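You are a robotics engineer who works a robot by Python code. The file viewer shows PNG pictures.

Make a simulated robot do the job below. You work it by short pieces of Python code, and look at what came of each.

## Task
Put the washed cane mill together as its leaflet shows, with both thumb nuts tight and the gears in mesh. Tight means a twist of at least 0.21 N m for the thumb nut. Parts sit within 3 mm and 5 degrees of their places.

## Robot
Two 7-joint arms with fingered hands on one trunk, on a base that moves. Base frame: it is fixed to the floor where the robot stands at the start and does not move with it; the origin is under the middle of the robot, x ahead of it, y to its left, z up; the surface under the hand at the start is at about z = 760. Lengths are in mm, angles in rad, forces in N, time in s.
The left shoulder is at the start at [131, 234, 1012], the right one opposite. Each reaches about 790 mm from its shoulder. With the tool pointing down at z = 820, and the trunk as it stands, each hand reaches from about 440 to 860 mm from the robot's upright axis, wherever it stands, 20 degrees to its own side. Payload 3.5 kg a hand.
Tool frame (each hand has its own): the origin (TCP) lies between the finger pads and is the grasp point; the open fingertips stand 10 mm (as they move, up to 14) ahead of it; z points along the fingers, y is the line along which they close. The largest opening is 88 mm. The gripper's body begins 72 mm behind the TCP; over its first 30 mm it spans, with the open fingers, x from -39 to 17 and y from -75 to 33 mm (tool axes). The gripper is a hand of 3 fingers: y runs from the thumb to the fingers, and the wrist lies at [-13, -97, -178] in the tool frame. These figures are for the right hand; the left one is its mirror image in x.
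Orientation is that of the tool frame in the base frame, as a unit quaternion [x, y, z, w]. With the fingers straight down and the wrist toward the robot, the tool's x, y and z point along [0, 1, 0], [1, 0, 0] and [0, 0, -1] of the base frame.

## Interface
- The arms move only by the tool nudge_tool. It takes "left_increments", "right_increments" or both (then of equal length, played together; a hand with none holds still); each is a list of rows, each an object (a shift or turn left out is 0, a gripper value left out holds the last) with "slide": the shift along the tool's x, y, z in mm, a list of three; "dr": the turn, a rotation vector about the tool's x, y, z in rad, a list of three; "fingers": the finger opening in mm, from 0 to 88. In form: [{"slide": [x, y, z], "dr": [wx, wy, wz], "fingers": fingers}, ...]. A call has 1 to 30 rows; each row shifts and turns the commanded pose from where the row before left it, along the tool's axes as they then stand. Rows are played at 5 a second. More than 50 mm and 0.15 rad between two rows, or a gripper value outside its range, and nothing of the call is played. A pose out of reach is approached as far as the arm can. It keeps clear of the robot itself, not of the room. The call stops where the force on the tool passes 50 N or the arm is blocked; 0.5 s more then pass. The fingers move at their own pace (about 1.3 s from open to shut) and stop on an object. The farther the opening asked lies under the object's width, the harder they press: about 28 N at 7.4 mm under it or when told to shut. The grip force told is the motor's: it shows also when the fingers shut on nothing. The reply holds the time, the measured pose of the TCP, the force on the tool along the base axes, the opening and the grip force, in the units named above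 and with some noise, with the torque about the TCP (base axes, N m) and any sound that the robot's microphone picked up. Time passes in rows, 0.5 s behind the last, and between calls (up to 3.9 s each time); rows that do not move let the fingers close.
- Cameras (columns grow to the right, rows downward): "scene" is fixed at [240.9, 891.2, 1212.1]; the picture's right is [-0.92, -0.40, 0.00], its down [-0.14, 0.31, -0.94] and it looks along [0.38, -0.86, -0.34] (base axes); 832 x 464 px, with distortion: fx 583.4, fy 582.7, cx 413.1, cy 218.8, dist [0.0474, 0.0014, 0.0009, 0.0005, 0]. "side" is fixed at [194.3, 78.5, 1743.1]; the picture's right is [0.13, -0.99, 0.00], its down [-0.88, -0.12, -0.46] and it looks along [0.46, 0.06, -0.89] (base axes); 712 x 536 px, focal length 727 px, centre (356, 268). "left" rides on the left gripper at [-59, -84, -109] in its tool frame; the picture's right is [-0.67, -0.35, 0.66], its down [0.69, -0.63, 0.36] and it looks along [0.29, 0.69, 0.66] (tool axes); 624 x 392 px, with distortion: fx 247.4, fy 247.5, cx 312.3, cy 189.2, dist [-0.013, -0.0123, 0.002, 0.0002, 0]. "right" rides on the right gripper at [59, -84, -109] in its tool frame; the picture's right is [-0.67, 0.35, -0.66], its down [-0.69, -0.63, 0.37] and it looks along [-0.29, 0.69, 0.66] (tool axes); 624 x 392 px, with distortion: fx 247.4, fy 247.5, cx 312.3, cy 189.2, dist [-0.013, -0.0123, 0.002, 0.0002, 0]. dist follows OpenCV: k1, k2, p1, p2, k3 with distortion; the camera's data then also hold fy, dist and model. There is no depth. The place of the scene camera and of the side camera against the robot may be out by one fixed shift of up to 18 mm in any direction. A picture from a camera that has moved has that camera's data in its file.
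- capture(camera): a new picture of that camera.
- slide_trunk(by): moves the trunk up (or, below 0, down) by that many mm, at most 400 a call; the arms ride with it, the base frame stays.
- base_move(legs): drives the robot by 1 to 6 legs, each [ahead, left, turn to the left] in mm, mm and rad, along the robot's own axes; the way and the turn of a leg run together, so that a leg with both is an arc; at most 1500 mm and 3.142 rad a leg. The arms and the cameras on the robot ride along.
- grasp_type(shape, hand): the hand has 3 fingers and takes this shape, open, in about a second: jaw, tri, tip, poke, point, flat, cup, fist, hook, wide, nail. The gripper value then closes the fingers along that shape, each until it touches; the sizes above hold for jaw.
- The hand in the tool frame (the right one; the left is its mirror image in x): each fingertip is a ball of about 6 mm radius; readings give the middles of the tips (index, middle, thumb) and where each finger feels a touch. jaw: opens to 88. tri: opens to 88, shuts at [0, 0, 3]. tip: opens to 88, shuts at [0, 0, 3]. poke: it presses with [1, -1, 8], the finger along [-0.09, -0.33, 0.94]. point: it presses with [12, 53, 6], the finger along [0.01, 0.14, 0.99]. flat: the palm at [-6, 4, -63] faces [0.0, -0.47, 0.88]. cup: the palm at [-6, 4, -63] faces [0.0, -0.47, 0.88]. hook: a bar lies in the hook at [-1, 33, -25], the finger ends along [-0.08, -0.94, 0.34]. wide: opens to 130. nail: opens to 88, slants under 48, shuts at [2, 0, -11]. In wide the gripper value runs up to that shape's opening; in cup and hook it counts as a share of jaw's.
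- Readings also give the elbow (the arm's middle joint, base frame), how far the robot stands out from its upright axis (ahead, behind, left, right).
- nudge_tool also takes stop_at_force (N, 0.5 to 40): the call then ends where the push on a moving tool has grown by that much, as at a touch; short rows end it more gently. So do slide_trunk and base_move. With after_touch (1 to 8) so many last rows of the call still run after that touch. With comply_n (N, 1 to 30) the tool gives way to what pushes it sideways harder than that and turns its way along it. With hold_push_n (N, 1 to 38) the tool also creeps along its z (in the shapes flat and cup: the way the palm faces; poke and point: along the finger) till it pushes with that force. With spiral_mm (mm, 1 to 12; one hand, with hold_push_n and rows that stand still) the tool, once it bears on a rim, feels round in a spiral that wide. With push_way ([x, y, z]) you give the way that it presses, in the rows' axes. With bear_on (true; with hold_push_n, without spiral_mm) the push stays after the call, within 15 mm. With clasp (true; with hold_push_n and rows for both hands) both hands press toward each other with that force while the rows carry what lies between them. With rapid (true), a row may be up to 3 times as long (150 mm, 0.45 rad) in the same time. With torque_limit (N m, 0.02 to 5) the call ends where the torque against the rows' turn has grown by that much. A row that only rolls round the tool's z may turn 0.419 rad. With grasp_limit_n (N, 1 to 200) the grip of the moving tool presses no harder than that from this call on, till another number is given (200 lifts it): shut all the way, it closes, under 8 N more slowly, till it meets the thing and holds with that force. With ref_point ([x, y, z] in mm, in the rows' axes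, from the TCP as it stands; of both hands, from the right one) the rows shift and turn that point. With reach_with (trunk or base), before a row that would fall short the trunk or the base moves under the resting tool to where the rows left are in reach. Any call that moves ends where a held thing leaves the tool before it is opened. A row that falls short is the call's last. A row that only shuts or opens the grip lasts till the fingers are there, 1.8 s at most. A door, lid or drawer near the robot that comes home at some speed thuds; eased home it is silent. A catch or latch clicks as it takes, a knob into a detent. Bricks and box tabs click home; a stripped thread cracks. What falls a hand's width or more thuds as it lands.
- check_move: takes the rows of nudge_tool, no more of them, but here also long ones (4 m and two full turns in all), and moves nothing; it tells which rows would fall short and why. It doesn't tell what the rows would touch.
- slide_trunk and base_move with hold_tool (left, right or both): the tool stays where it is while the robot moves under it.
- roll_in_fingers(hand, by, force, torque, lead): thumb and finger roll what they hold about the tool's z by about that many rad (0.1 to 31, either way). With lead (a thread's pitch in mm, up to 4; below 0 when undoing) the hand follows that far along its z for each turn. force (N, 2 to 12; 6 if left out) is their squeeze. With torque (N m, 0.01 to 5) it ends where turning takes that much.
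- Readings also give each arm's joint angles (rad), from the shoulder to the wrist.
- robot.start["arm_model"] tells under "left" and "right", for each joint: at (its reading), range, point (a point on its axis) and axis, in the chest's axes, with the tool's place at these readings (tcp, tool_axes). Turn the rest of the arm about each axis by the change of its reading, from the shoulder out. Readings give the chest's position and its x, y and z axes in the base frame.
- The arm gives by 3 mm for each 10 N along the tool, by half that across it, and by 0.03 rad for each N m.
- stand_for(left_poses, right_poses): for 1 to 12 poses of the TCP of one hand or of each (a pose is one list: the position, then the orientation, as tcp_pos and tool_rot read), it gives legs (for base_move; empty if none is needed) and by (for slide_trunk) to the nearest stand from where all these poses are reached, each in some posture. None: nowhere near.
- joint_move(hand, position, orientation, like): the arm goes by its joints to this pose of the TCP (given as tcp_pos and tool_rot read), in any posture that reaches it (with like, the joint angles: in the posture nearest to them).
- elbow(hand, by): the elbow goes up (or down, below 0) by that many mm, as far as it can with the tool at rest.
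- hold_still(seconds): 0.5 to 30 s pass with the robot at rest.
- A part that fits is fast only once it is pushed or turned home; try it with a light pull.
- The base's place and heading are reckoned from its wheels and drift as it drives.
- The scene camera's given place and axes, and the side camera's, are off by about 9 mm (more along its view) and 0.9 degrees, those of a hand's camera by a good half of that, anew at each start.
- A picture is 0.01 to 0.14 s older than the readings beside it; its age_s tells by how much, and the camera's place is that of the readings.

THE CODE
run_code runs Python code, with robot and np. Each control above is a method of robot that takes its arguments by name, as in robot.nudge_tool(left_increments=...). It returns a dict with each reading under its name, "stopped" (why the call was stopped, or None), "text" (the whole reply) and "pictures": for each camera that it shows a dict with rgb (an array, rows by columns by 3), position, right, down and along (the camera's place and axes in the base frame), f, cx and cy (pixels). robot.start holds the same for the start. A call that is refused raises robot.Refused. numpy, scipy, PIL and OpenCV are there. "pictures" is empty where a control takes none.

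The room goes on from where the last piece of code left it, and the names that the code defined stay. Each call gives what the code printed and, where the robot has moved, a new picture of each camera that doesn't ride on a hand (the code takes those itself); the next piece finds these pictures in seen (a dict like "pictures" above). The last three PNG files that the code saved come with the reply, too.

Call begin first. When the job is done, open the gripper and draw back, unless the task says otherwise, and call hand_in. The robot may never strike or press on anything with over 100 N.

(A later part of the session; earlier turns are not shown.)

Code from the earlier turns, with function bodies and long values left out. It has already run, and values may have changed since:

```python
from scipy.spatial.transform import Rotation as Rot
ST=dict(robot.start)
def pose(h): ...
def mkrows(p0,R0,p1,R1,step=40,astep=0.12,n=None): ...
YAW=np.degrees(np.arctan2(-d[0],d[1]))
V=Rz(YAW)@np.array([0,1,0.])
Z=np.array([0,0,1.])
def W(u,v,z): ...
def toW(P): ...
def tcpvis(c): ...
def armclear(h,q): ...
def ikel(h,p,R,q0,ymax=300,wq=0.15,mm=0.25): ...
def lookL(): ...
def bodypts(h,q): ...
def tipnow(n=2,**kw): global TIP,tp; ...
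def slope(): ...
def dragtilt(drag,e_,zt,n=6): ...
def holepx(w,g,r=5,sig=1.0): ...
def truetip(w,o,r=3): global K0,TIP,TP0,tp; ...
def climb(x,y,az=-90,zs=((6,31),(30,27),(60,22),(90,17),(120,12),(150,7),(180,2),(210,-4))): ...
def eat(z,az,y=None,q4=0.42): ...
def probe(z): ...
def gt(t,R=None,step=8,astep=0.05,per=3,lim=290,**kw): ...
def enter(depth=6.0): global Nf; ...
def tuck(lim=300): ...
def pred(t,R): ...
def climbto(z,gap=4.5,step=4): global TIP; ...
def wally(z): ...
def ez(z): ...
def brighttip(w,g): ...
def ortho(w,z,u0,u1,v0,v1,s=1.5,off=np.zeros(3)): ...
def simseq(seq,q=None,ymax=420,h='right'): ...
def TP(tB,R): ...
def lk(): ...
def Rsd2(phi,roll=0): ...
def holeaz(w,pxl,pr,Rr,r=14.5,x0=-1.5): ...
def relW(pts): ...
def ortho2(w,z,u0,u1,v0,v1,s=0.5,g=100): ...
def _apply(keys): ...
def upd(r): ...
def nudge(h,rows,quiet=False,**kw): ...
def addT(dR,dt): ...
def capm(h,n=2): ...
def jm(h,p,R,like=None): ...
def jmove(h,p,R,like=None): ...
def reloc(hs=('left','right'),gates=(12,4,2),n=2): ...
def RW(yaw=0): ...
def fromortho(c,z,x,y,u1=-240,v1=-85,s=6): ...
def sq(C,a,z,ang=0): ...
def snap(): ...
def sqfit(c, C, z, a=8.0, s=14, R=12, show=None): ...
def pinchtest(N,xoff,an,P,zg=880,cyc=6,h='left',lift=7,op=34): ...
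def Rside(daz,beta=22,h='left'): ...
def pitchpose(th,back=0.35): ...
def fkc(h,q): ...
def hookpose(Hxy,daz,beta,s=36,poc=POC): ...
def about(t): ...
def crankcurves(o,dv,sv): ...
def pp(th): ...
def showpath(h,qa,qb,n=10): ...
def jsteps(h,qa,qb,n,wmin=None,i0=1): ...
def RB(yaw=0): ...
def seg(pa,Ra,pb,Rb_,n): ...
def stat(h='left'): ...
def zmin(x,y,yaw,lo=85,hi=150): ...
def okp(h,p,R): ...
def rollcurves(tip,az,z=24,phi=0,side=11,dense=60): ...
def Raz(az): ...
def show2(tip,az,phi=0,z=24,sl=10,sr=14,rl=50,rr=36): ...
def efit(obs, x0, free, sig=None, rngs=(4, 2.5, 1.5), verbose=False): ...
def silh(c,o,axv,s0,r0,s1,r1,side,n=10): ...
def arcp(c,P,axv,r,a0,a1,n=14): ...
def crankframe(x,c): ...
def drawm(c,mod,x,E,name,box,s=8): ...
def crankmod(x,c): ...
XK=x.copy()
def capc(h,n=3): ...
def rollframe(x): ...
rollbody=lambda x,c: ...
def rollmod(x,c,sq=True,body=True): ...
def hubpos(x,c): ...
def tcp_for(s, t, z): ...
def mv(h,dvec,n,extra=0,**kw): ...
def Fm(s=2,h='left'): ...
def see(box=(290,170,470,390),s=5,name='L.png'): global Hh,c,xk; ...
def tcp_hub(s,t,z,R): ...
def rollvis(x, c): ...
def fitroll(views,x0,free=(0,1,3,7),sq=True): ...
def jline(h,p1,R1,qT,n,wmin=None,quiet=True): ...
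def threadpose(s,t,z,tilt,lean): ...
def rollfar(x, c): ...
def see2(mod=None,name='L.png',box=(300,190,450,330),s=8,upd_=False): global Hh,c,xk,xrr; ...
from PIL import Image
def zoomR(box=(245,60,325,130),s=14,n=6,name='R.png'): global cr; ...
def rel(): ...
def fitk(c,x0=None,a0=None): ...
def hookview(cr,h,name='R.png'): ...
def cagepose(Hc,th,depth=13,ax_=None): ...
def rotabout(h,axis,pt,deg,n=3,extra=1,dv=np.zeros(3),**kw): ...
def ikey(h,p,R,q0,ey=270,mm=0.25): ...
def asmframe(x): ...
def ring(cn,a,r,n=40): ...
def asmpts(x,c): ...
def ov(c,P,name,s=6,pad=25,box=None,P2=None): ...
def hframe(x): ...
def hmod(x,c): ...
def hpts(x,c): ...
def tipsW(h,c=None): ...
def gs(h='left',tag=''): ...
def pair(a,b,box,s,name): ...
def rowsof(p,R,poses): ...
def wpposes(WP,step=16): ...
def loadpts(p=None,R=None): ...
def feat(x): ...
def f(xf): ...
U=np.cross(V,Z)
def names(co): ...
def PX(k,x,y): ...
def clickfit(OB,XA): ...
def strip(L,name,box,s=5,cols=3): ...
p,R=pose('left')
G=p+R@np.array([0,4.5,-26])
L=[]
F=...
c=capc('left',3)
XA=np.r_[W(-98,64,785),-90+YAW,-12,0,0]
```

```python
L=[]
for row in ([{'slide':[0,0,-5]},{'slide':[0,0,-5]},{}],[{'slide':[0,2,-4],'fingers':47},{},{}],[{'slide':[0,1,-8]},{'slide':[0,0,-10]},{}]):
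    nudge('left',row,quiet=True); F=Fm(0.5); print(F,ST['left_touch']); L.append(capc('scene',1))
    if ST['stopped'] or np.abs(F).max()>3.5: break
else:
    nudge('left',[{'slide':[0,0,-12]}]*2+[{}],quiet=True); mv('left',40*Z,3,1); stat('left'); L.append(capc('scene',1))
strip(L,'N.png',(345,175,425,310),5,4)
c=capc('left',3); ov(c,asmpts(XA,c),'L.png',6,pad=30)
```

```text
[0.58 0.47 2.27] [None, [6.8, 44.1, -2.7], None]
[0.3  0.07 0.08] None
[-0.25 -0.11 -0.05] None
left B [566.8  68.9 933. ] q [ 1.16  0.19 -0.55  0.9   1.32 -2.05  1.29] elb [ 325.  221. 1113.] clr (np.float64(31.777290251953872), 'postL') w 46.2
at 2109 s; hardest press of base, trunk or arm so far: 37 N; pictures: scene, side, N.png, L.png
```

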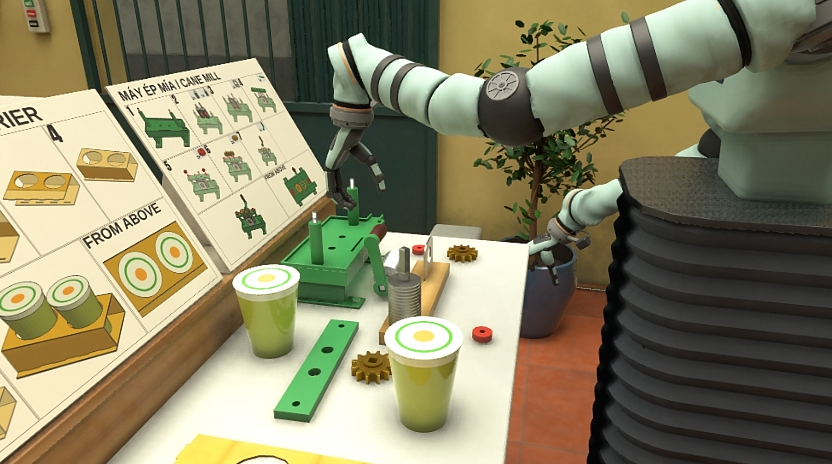

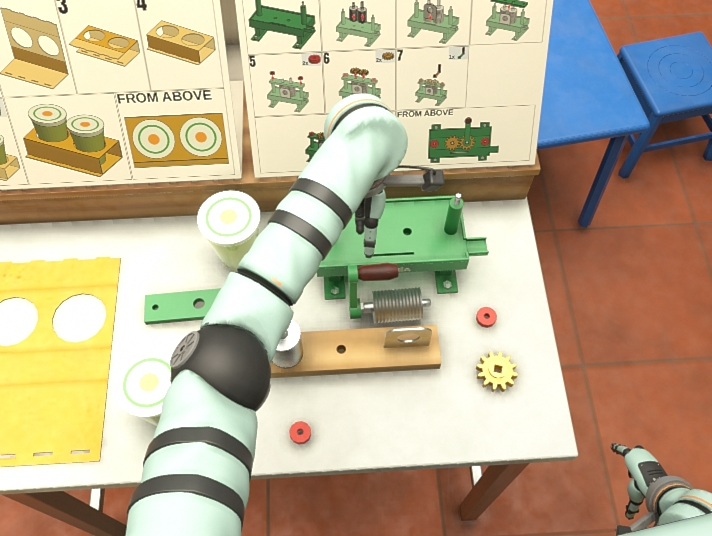

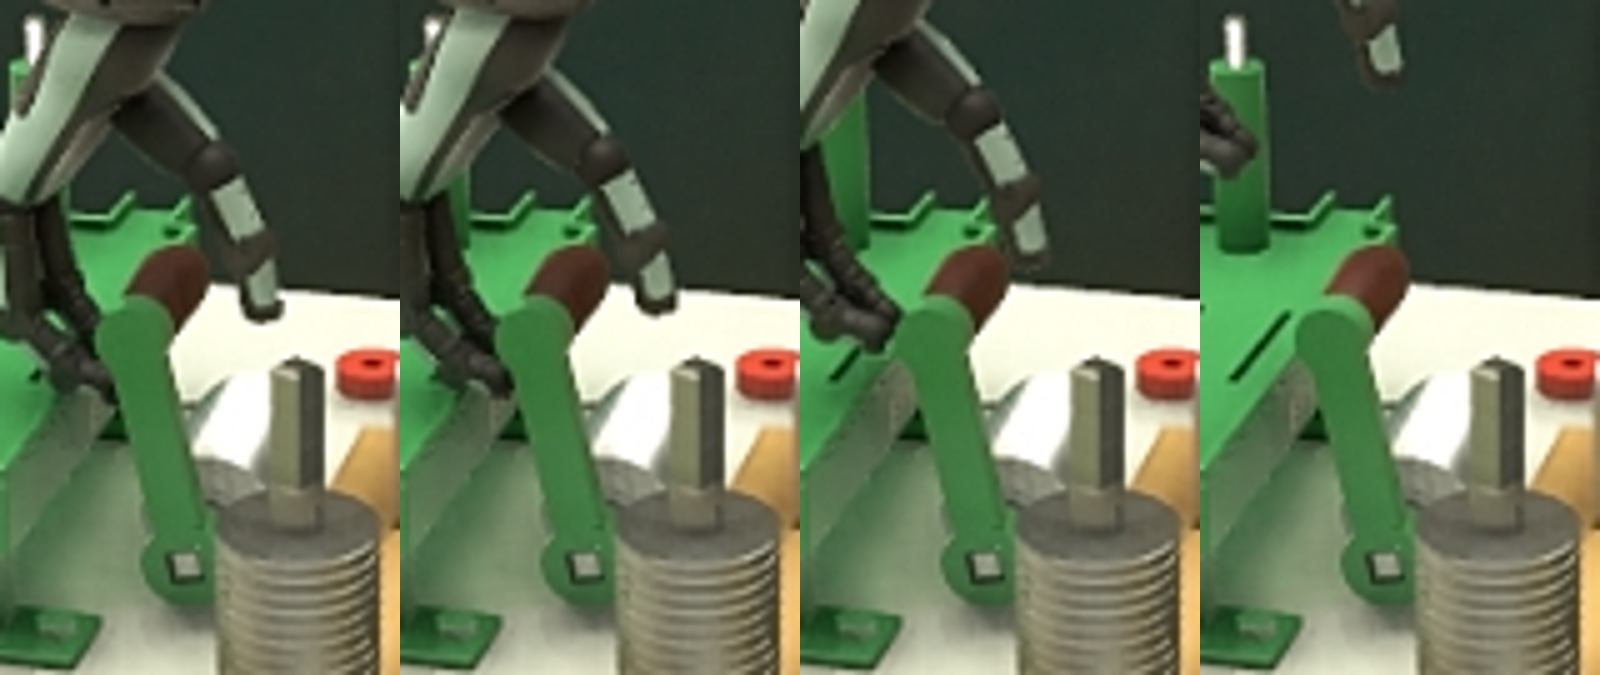

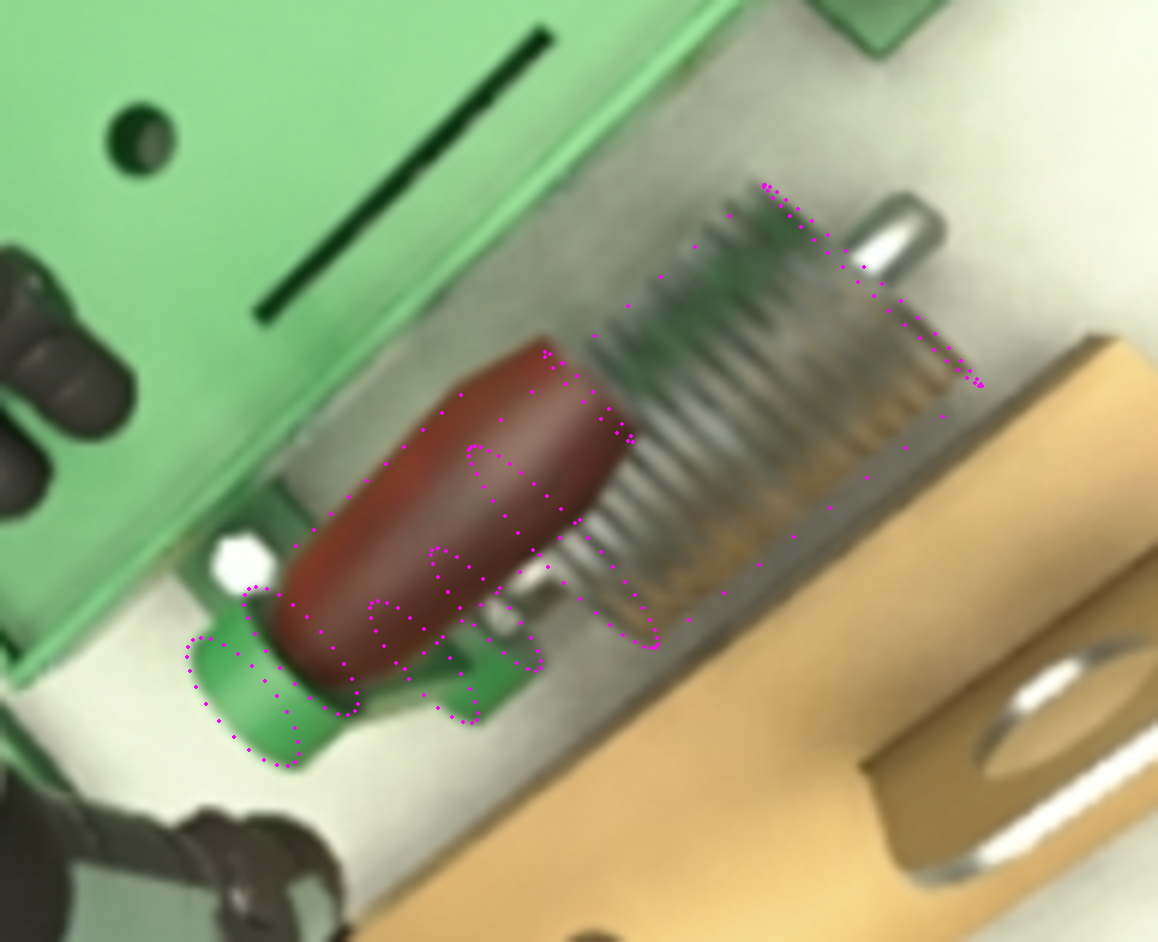

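```python
bo=asmframe(XA)[4]; XH=np.r_[bo,XA[3],0]
XH,E=efit([(c,hmod)],XH,[0,1,3],sig=[5,5,3,2,2],rngs=(3,2,1.5)); print(toW(XH[:3]).round(1),XH[3]-YAW)
bo,a=hframe(XH); lK=np.cross(Z,a)
RK=Rot.from_rotvec(a*np.radians(-8)).as_matrix()@np.column_stack([lK,a,-Z]); print(np.linalg.det(RK),RK[:,2]@U)
pK=bo+33*a-3*RK[:,2]
q0=np.array(ST['left_joint angles'])
q,e,el=ikel('left',pK+60*Z,RK,q0,ymax=400); print(q.round(2),e,el,armclear('left',q))
q2,e,el=ikel('left',pK,RK,q,ymax=400); print(q2.round(2),e,el)
mv('left',25*Z-20*U,2,0)
upd(robot.grasp_type(shape='tip',hand='left'))
p,R=pose('left'); rows=mkrows(p,R,pK+65*Z,RK,30,0.13); t=robot.check_move(left_increments=rows)['text']; print(t[:100])
if 'every row' in t: nudge('left',rows+[{'fingers':88}],quiet=True); stat('left')
c=capc('left',3); ov(c,asmpts(XA,c),'L.png',6,pad=30,P2=hpts(XH,c))
```

```text
[-82.1  62.5 863.4] -88.58924461233465
0.9999999999999998 -0.13913091562167199
[ 1.05  0.24 -0.33  0.83  1.78 -1.88 -0.5 ] 0.0 [ 313.  248. 1089.] (np.float64(31.777290251953872), 'postL')
[ 1.06  0.18 -0.34  0.61  1.69 -1.71 -0.74] 0.0 [ 312.  231. 1086.]
every row is in reach
left fingertips at the last pose, as now bent (base frame): [[778.0, 13.0, 927
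left B [552.6  61.  930.2] q [ 1.04  0.22 -0.29  0.87  1.76 -1.92 -0.46] elb [ 314.  245. 1084.] clr (np.float64(53.62505586939392), 'leaflets') w 83.2
at 2114 s; hardest press of base, trunk or arm so far: 37 N; pictures: scene, side, L.png
```

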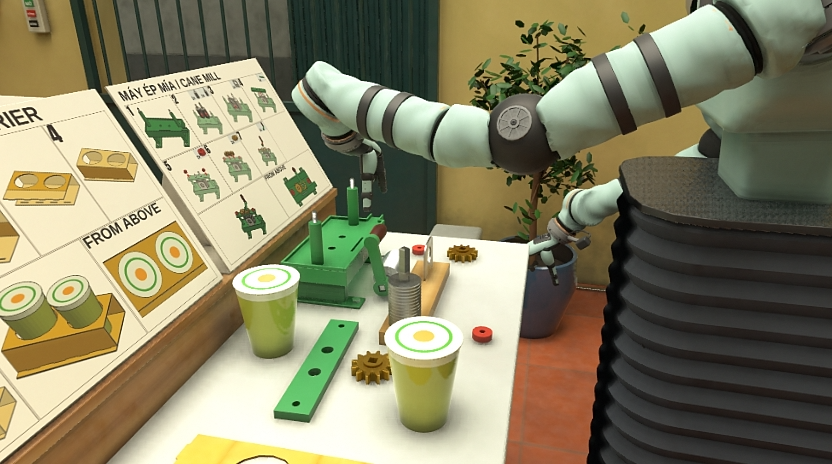

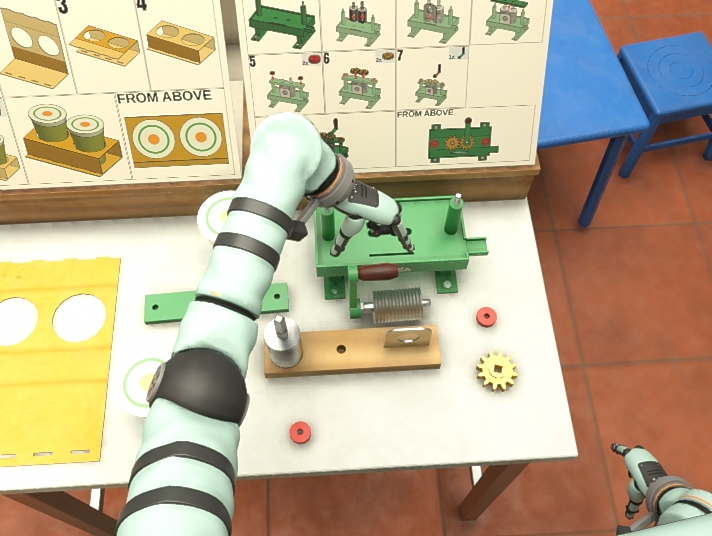

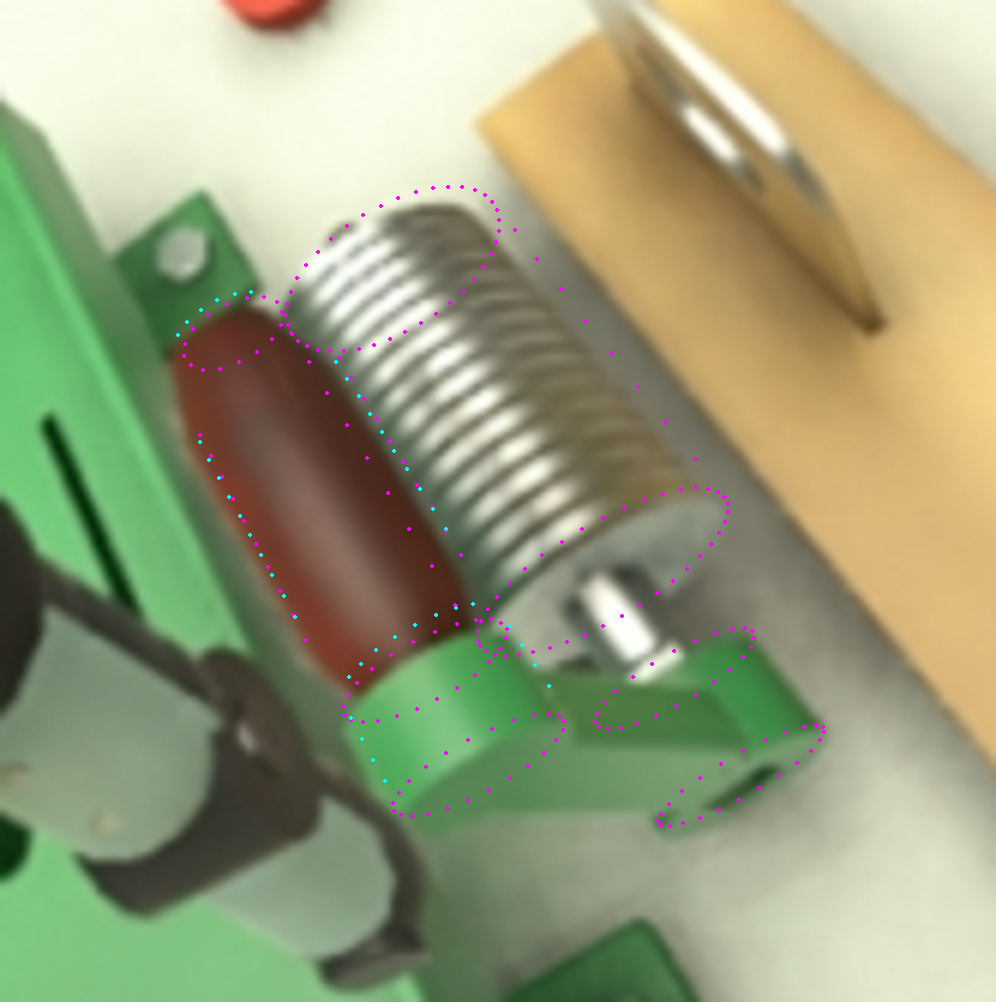

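```python
def hmod2(x,c):
    bo,a=hframe(x); im=c['rgb'].astype(float); gr=im[...,1]-im[...,0]
    return [(silh(c,bo,a,24,11.2,52,11.2,1),im,12),(silh(c,bo,a,24,11.2,52,11.2,-1),im,12),
            (arcp(c,bo+12*a,a,11.2,-50,50,10),gr,12),(arcp(c,bo+66*a,a,8,-50,50,6),im,10)]
for hz in (25,0):
    XH,E=efit([(c,hmod2)],XH,[0,1,3],sig=[5,5,3,2,2],rngs=(5,3,2,1.5)); bo,a=hframe(XH)
    pv,Rv=tcpvis(c); print(toW(XH[:3]).round(1),round(XH[3]-YAW,1),'in tool',(Rv.T@(bo+33*a-pv)).round(1))
    d=(bo+33*a-3*Rv[:,2]+hz*Z)-pv; mv('left',d,5,1); print(ST['stopped'],ST['left_touch']); c=capc('left',3)
XH,E=efit([(c,hmod2)],XH,[0,1,3],sig=[5,5,3,2,2],rngs=(5,3,2,1.5)); bo,a=hframe(XH)
pv,Rv=tcpvis(c); print(toW(XH[:3]).round(1),round(XH[3]-YAW,1),'in tool',(Rv.T@(bo+33*a-pv)).round(1),(Rv.T@a).round(3))
cn=capc('scene',3); cs=capc('side',3)
ov(c,np.vstack([m[0] for m in hmod2(XH,c)]),'L.png',7,pad=50,P2=tipsW('left',c)); ov(cn,asmpts(XA,cn),'N.png',10,pad=15,P2=tipsW('left',c)); ov(cs,asmpts(XA,cs),'S.png',8,pad=25,P2=tipsW('left',c))
```

```text
[-81.1  65.4 863.4] -88.7 in tool [10.1 -2.1 66. ]
None None
[-80.7  64.9 863.4] -88.6 in tool [ 5.4 -0.6 28.7]
None None
[-81.   64.8 863.4] -88.4 in tool [-0.5 -0.5  2.9] [ 0.  1. -0.]
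at 2117 s; hardest press of base, trunk or arm so far: 37 N; pictures: scene, side, L.png, N.png, S.png
```

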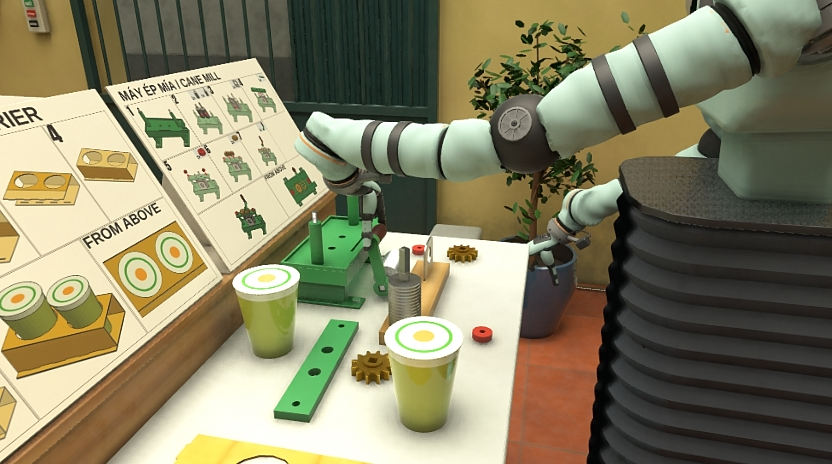

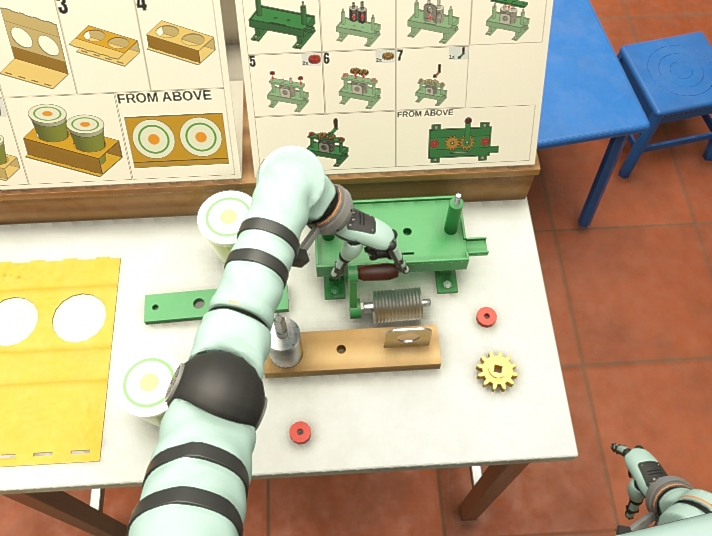

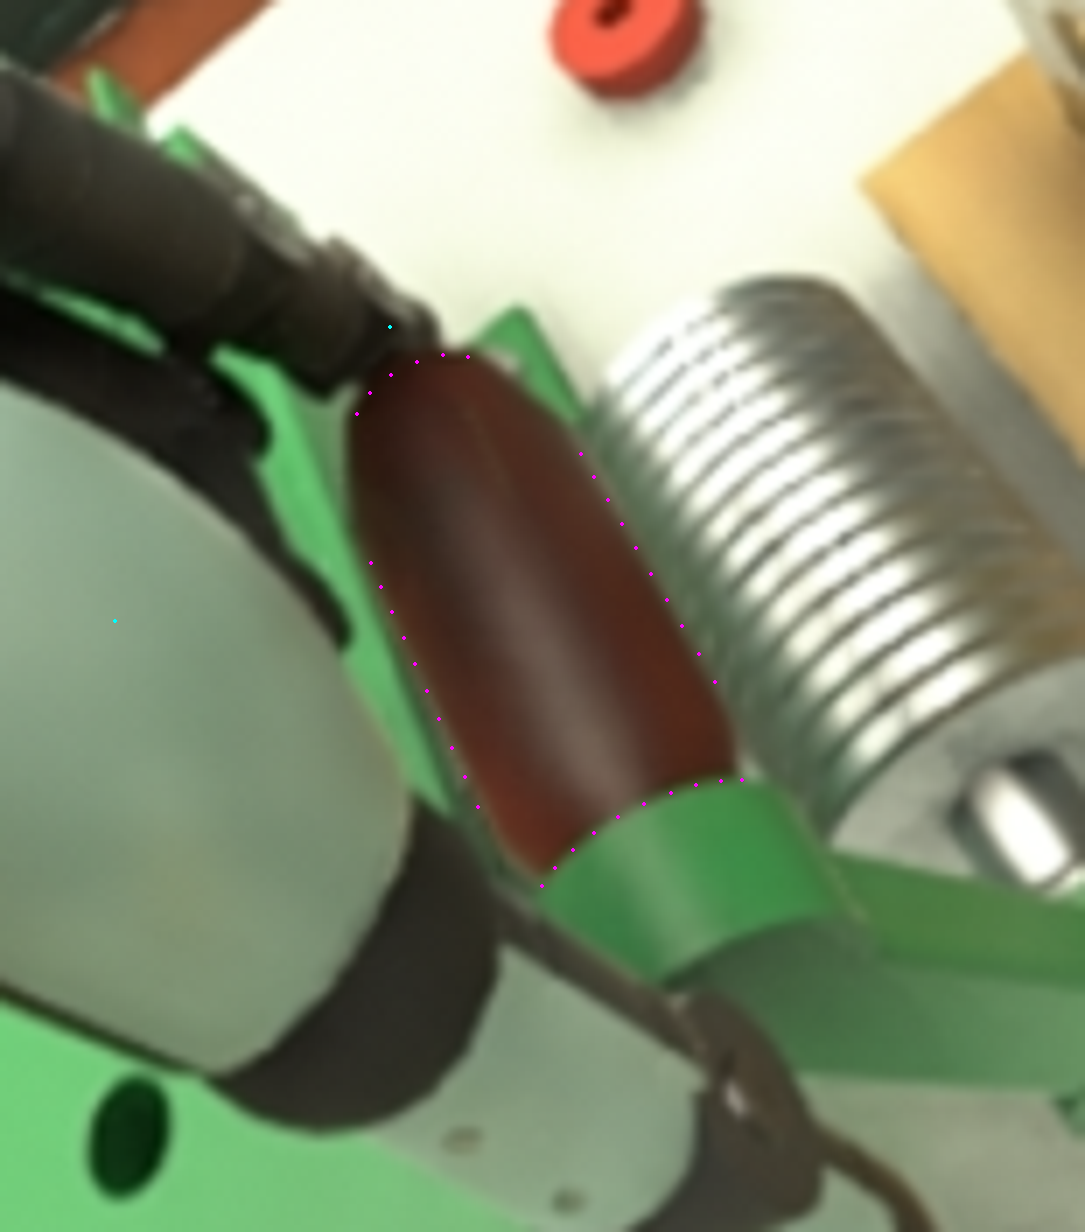

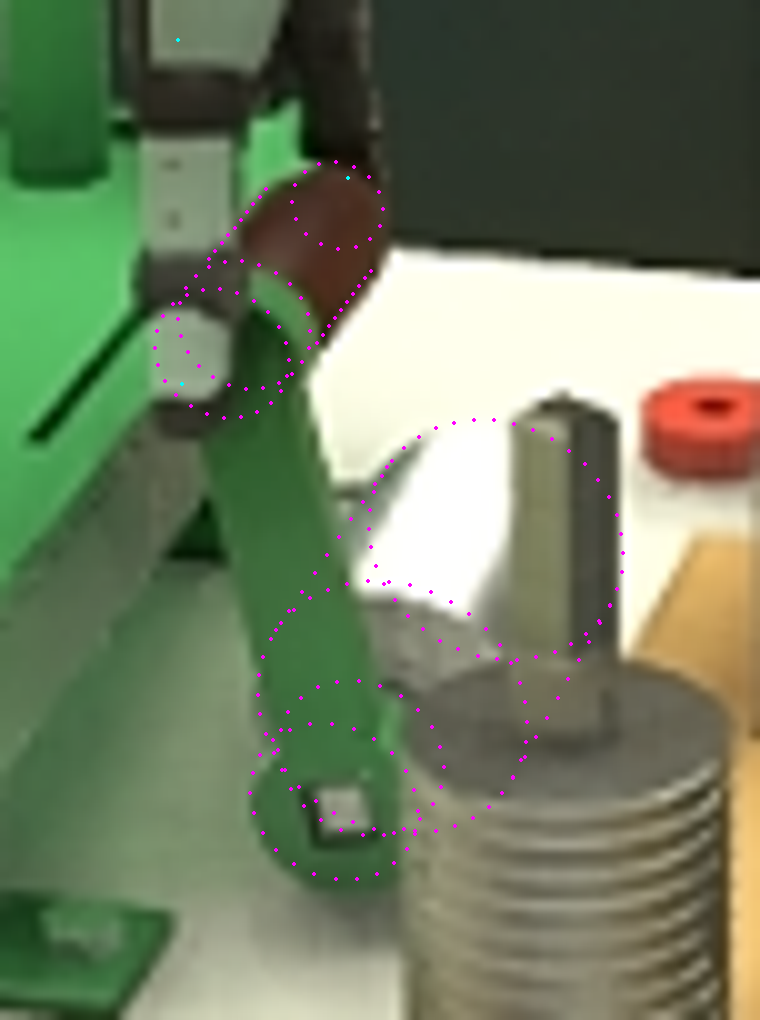

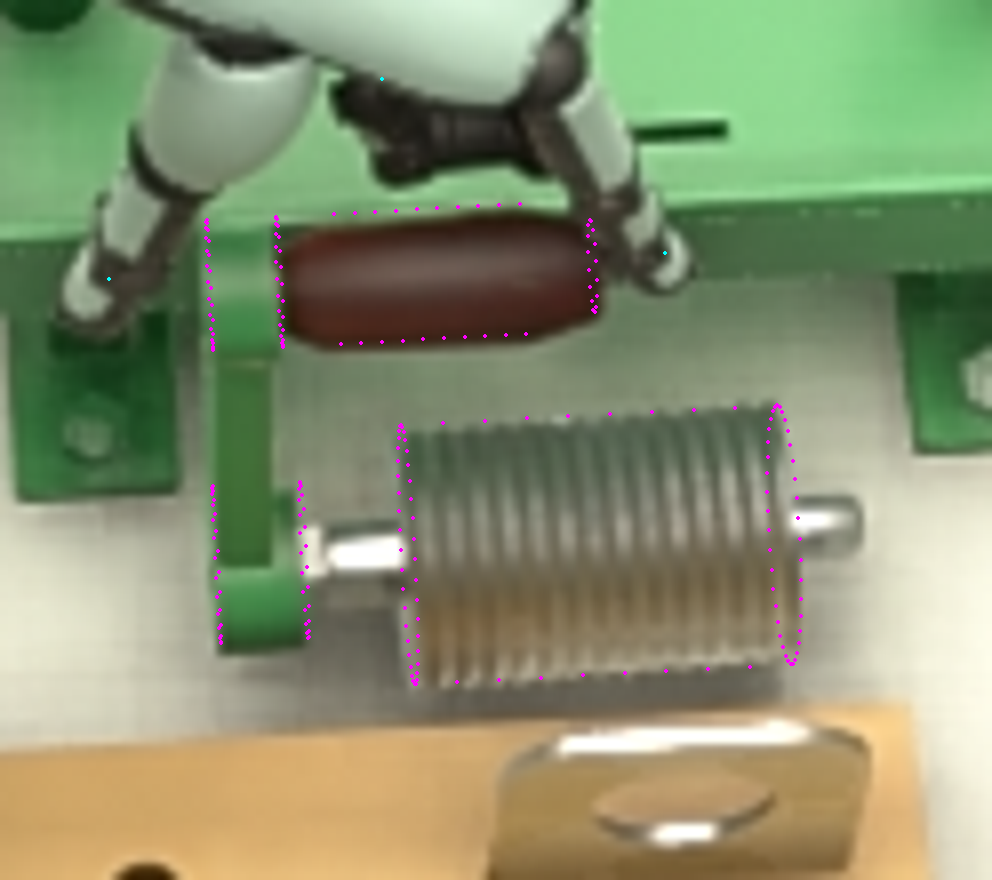

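```python
nudge('left',[{'fingers':72},{}],quiet=True,grasp_limit_n=4)
nudge('left',[{'fingers':0},{},{},{},{}],quiet=True,grasp_limit_n=4); gs()
if ST['left_grip_width']>58:
    for gl in (10,19):
        nudge('left',[{'fingers':0},{},{},{},{}],quiet=True,grasp_limit_n=gl); gs(); print(Fm(0.6))
c=capc('left',3); cs=capc('side',3); xk,E=fitk(c,a0=4); print(xk[:6].round(1))
drawm(c,lambda x,c:crankmod(xk,c),None,None,'L.png',(300,190,450,330),s=7); ov(cs,asmpts(XA,cs),'S.png',8,pad=25)
```

```text
z 864.5 w 70.2 gf 4.3 [[0.5, 37.1, 4.2], [8.2, -4.1, -45.7], [0.4, -39.7, 3.3]] [[-0.4, 34.2, 3.8], None, [-0.4, -34.5, -1.3]] [-0.2 -0.7  0. ] 
 z 864.4 w 67.7 gf 9.8 [[0.3, 37.4, 3.8], [7.8, -1.7, -49.0], [0.3, -37.9, 2.8]] [[-0.3, 33.7, 4.0], None, [-0.9, -33.7, 1.7]] [-0.2 -0.6 -0. ] 
[ 0.32 -0.02  0.06]
 z 864.5 w 68.2 gf 19.6 [[0.3, 37.4, 3.8], [7.8, -1.7, -49.0], [0.3, -36.4, 2.7]] [[0.0, 34.6, 4.4], None, [-0.3, -34.2, 2.7]] [-0.2 -0.8 -0. ] 
[0.68 0.1  0.12]
[ -0.2 -34.    5.5  -1.4   6.5  -2.1]
at 2123 s; hardest press of base, trunk or arm so far: 37 N; pictures: scene, side, L.png, S.png
```

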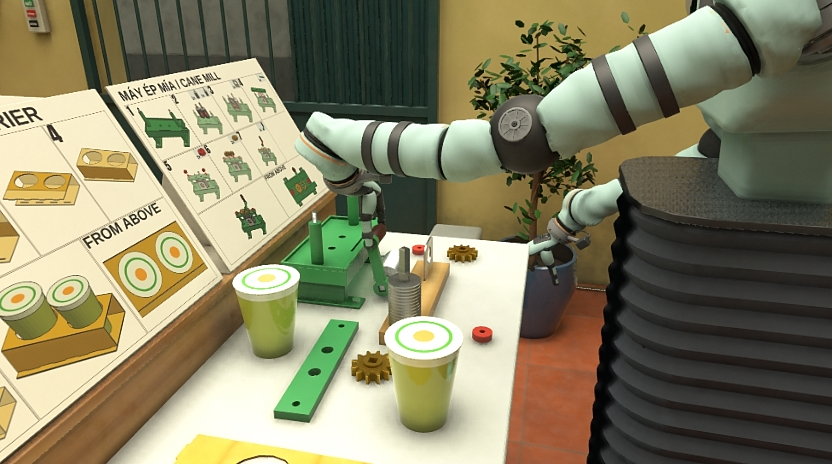

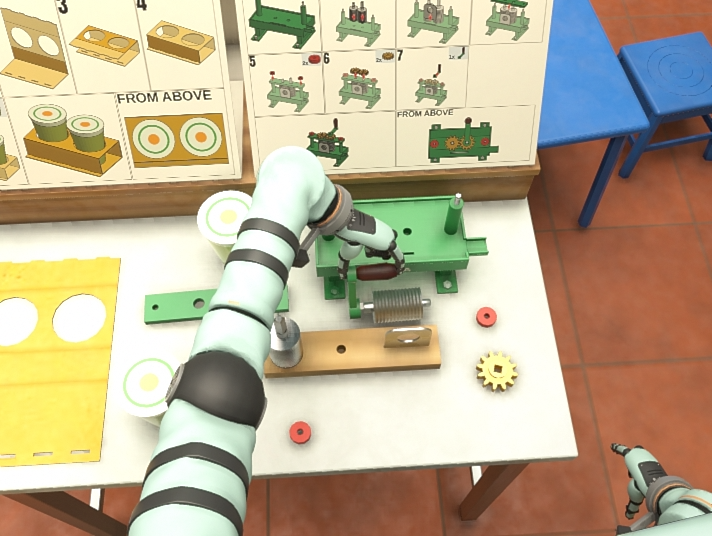

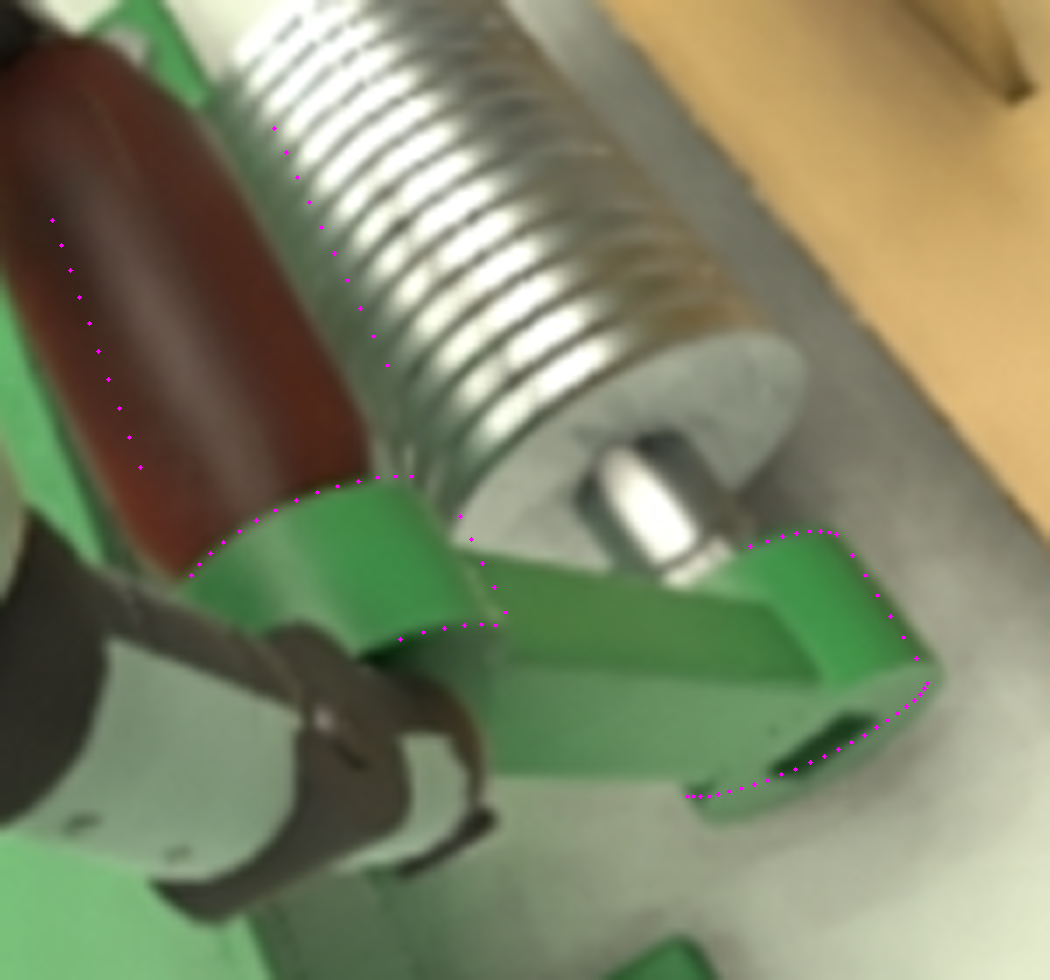

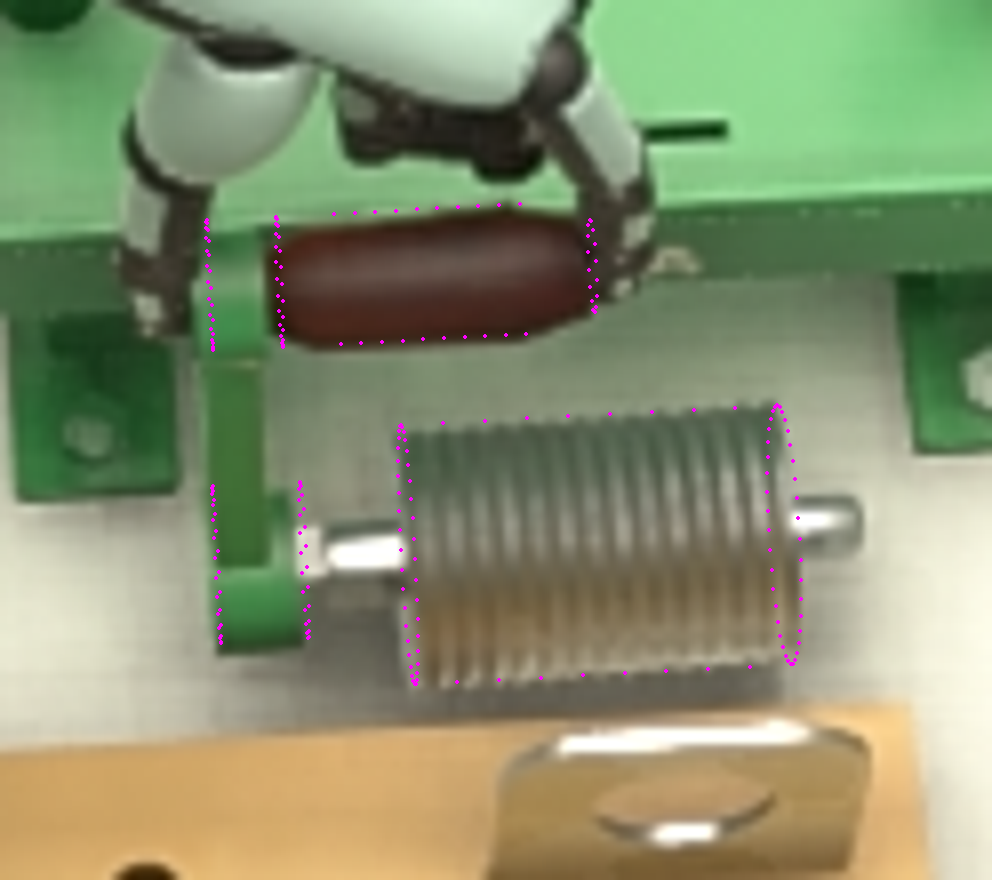

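```python
ax=hframe(XH)[1]; la=np.cross(Z,ax); p00=pose('left')[0].copy(); L=[]
p,R=pose('left'); rotabout('left',la,p,1.0,n=1,extra=1,dv=0.4*Z); F=Fm(0.8); print(rel(),F)
for i in range(11):
    dz=np.clip(0.2*(F[2]+1.9),-0.6,0.6); dt=np.clip(0.4*F[1],-0.4,0.4)
    ds=2.0 if F[0]<1.0 else (1.0 if F[0]<1.6 else 0)
    mv('left',-ds*ax+dz*Z+dt*la,2,1); F=Fm(0.8); print(np.round([ds,dt,dz],1),rel(),F)
    if i%2==0: L.append(capc('side',1))
    if ST['stopped'] or F[0]>2.3 or abs(F[2]+1.9)>5 or rel()[0]<-21: break
L.append(capc('side',1)); strip(L,'S.png',(325,255,440,330),5)
```

```text
[ 0.3 -0.6  0.6] [ 1.02 -0.65  0.14]
[ 1.  -0.3  0.4] [-0.4 -1.6  2.4] [ 0.27 -0.77 -1.07]
[ 2.  -0.3  0.2] [-2.  -0.7  1.5] [ 0.76 -0.34 -0.76]
[ 2.  -0.1  0.2] [-4.9 -1.7  1. ] [ 0.56 -0.56  0.02]
[ 2.  -0.2  0.4] [-7.5 -0.3  1. ] [ 0.48 -0.38 -0.63]
[ 2.  -0.2  0.3] [-10.5  -0.7   2.6] [ 0.76  0.23 -0.99]
[2.  0.1 0.2] [-11.7  -1.2   2. ] [ 1.23 -0.42 -1.93]
[ 1.  -0.2 -0. ] [-10.8  -1.2   3.2] [-0.16 -0.15 -2.26]
[ 2.  -0.1 -0.1] [-13.2  -1.1   2.9] [-0.32 -0.1  -1.97]
[ 2. -0. -0.] [-17.   -1.1   3.1] [ 0.05  0.13 -1.89]
[2.  0.1 0. ] [-17.9  -1.6   3. ] [ 0.09  0.   -1.71]
[2. 0. 0.] [-20.8  -2.2   2.6] [ 0.07 -0.13 -1.71]
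at 2142 s; hardest press of base, trunk or arm so far: 37 N; pictures: scene, side, S.png
```

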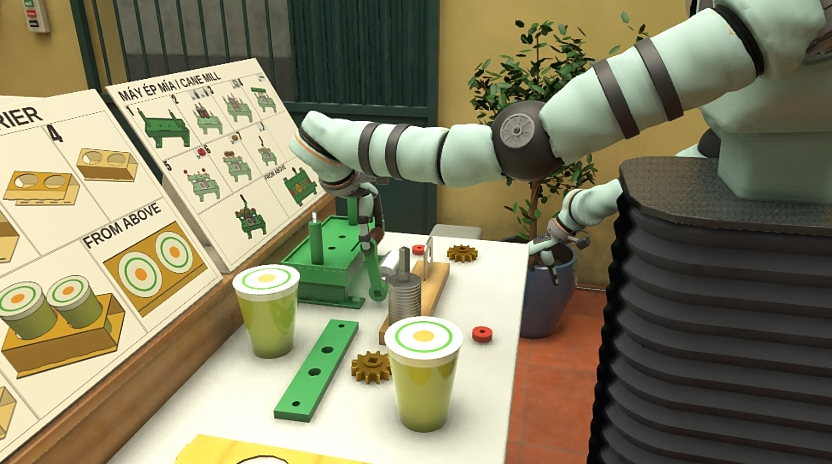

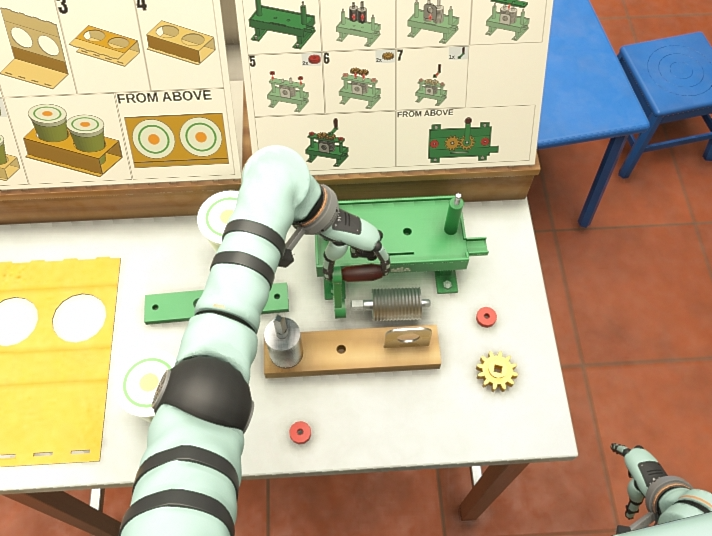

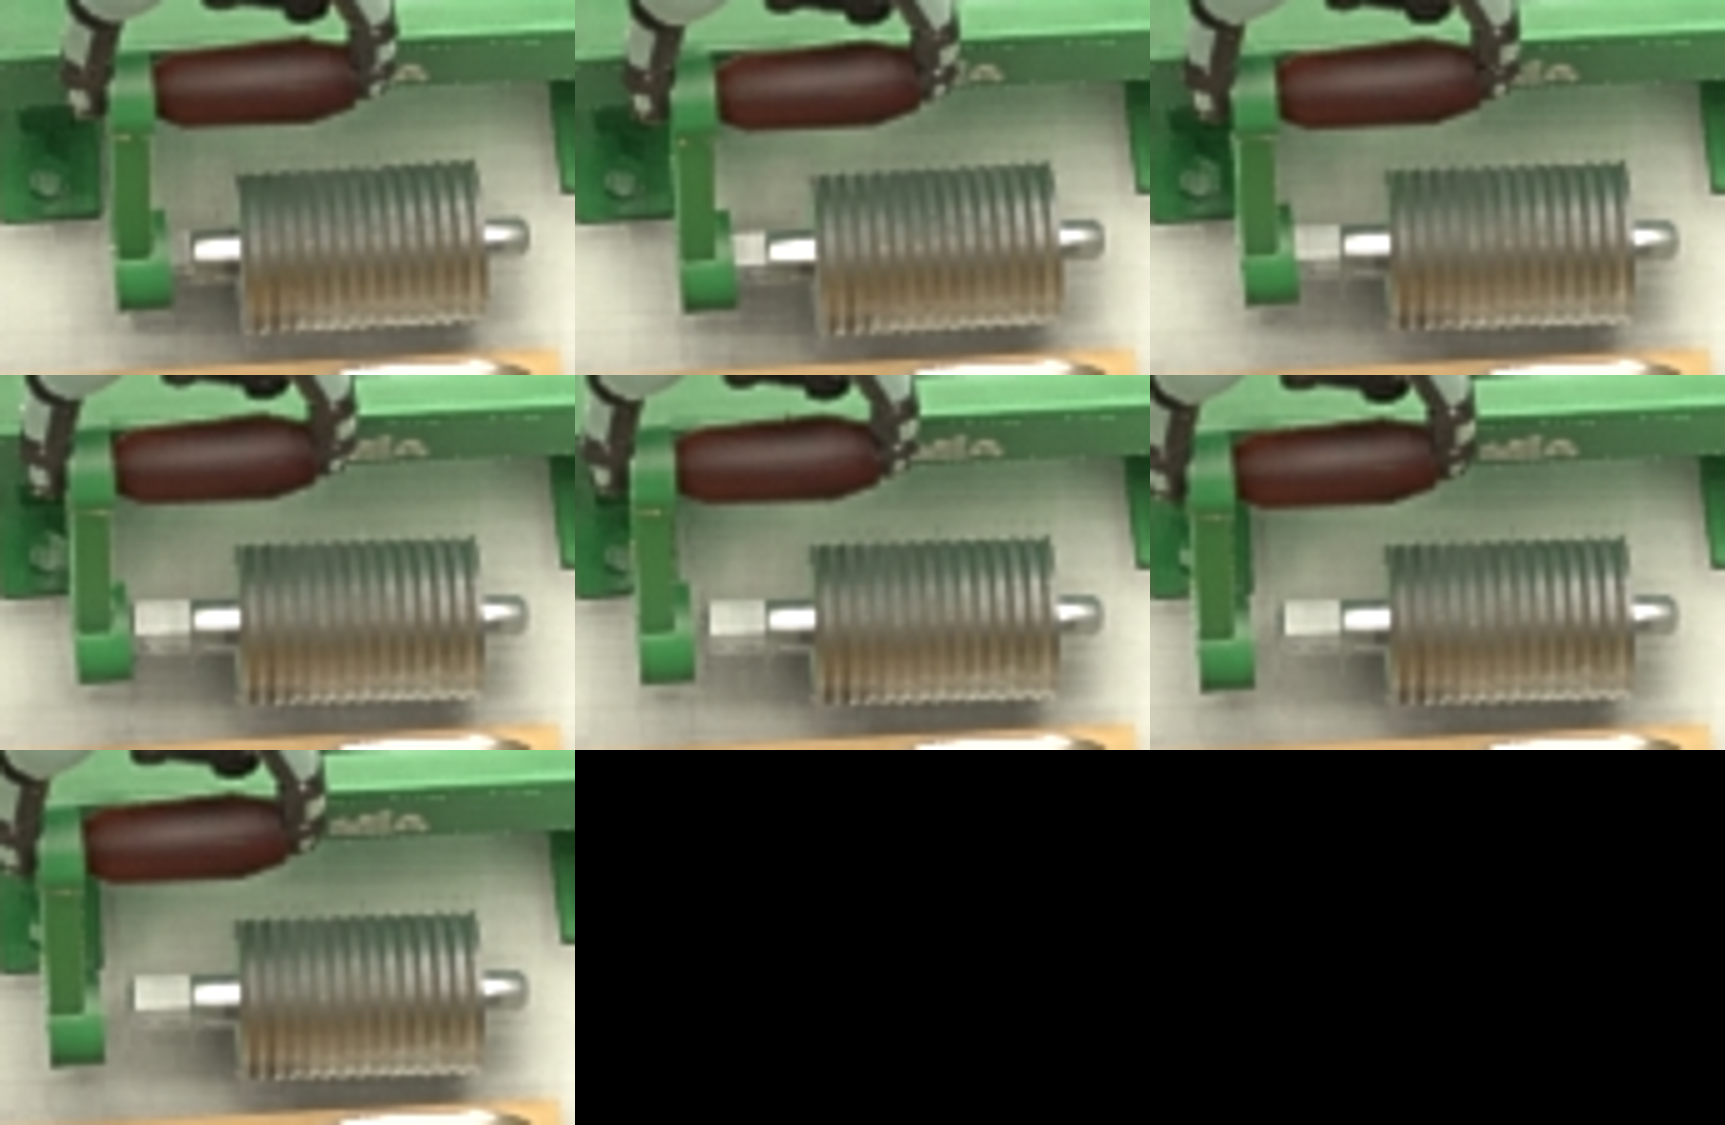

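```python
mv('left',110*Z-10*U,8,0); print(ST['stopped'],ST['left_grip_width'])
R0K=np.column_stack([U,-V,-Z])
def Rk(tilt): return Rot.from_rotvec(-V*np.radians(tilt)).as_matrix()@R0K
print(Rk(20)[:,2]@U)
hubT=W(-214,20,775.3)
def kpose(phi,tilt):
    R=Rk(tilt); return hubT+80.2*(-np.sin(np.radians(phi))*U+np.cos(np.radians(phi))*Z)-3*R[:,2],R
q=np.array(ST['left_joint angles'])
for ph,tl in ((22,22),(55,15),(90,8)):
    p,R=kpose(ph,tl); q,e,el=ikel('left',p,R,q,ymax=400); print(ph,toW(p).round(0),q.round(2),e,el,okp('left',p,R))
c=capc('left',3); XK2=XK.copy(); XK2[:6]=[0,-34,3,0,0,2]
c['tool']=tcpvis(c); xk,E=efit([(c,crankmod)],XK2,[0,1,3,4,5],sig=[1.5,1.0,1.5,2,2,20,1,1,1,1,1],rngs=(4,3,2,1.5)); print(xk[:6].round(1))
drawm(c,lambda x,c:crankmod(xk,c),None,None,'L.png',(290,170,470,350),s=6)
```

```text
None 68.2
0.3420201433256686
22 [-245.   20.  852.] [ 0.24  0.31 -0.5   1.97  1.11 -1.51 -0.56] 0.0 [113. 315. 942.] True
55 [-280.   20.  824.] [ 0.18  0.31 -0.53  1.96  1.15 -1.53 -0.52] 0.0 [ 94. 317. 938.] True
90 [-295.   20.  778.] [ 0.17  0.29 -0.54  1.81  1.19 -1.49 -0.58] 0.0 [ 90. 311. 936.] True
[  0.4 -35.5   3.   -0.7   0.4  -1. ]
at 2145 s; hardest press of base, trunk or arm so far: 37 N; pictures: scene, side, L.png
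```

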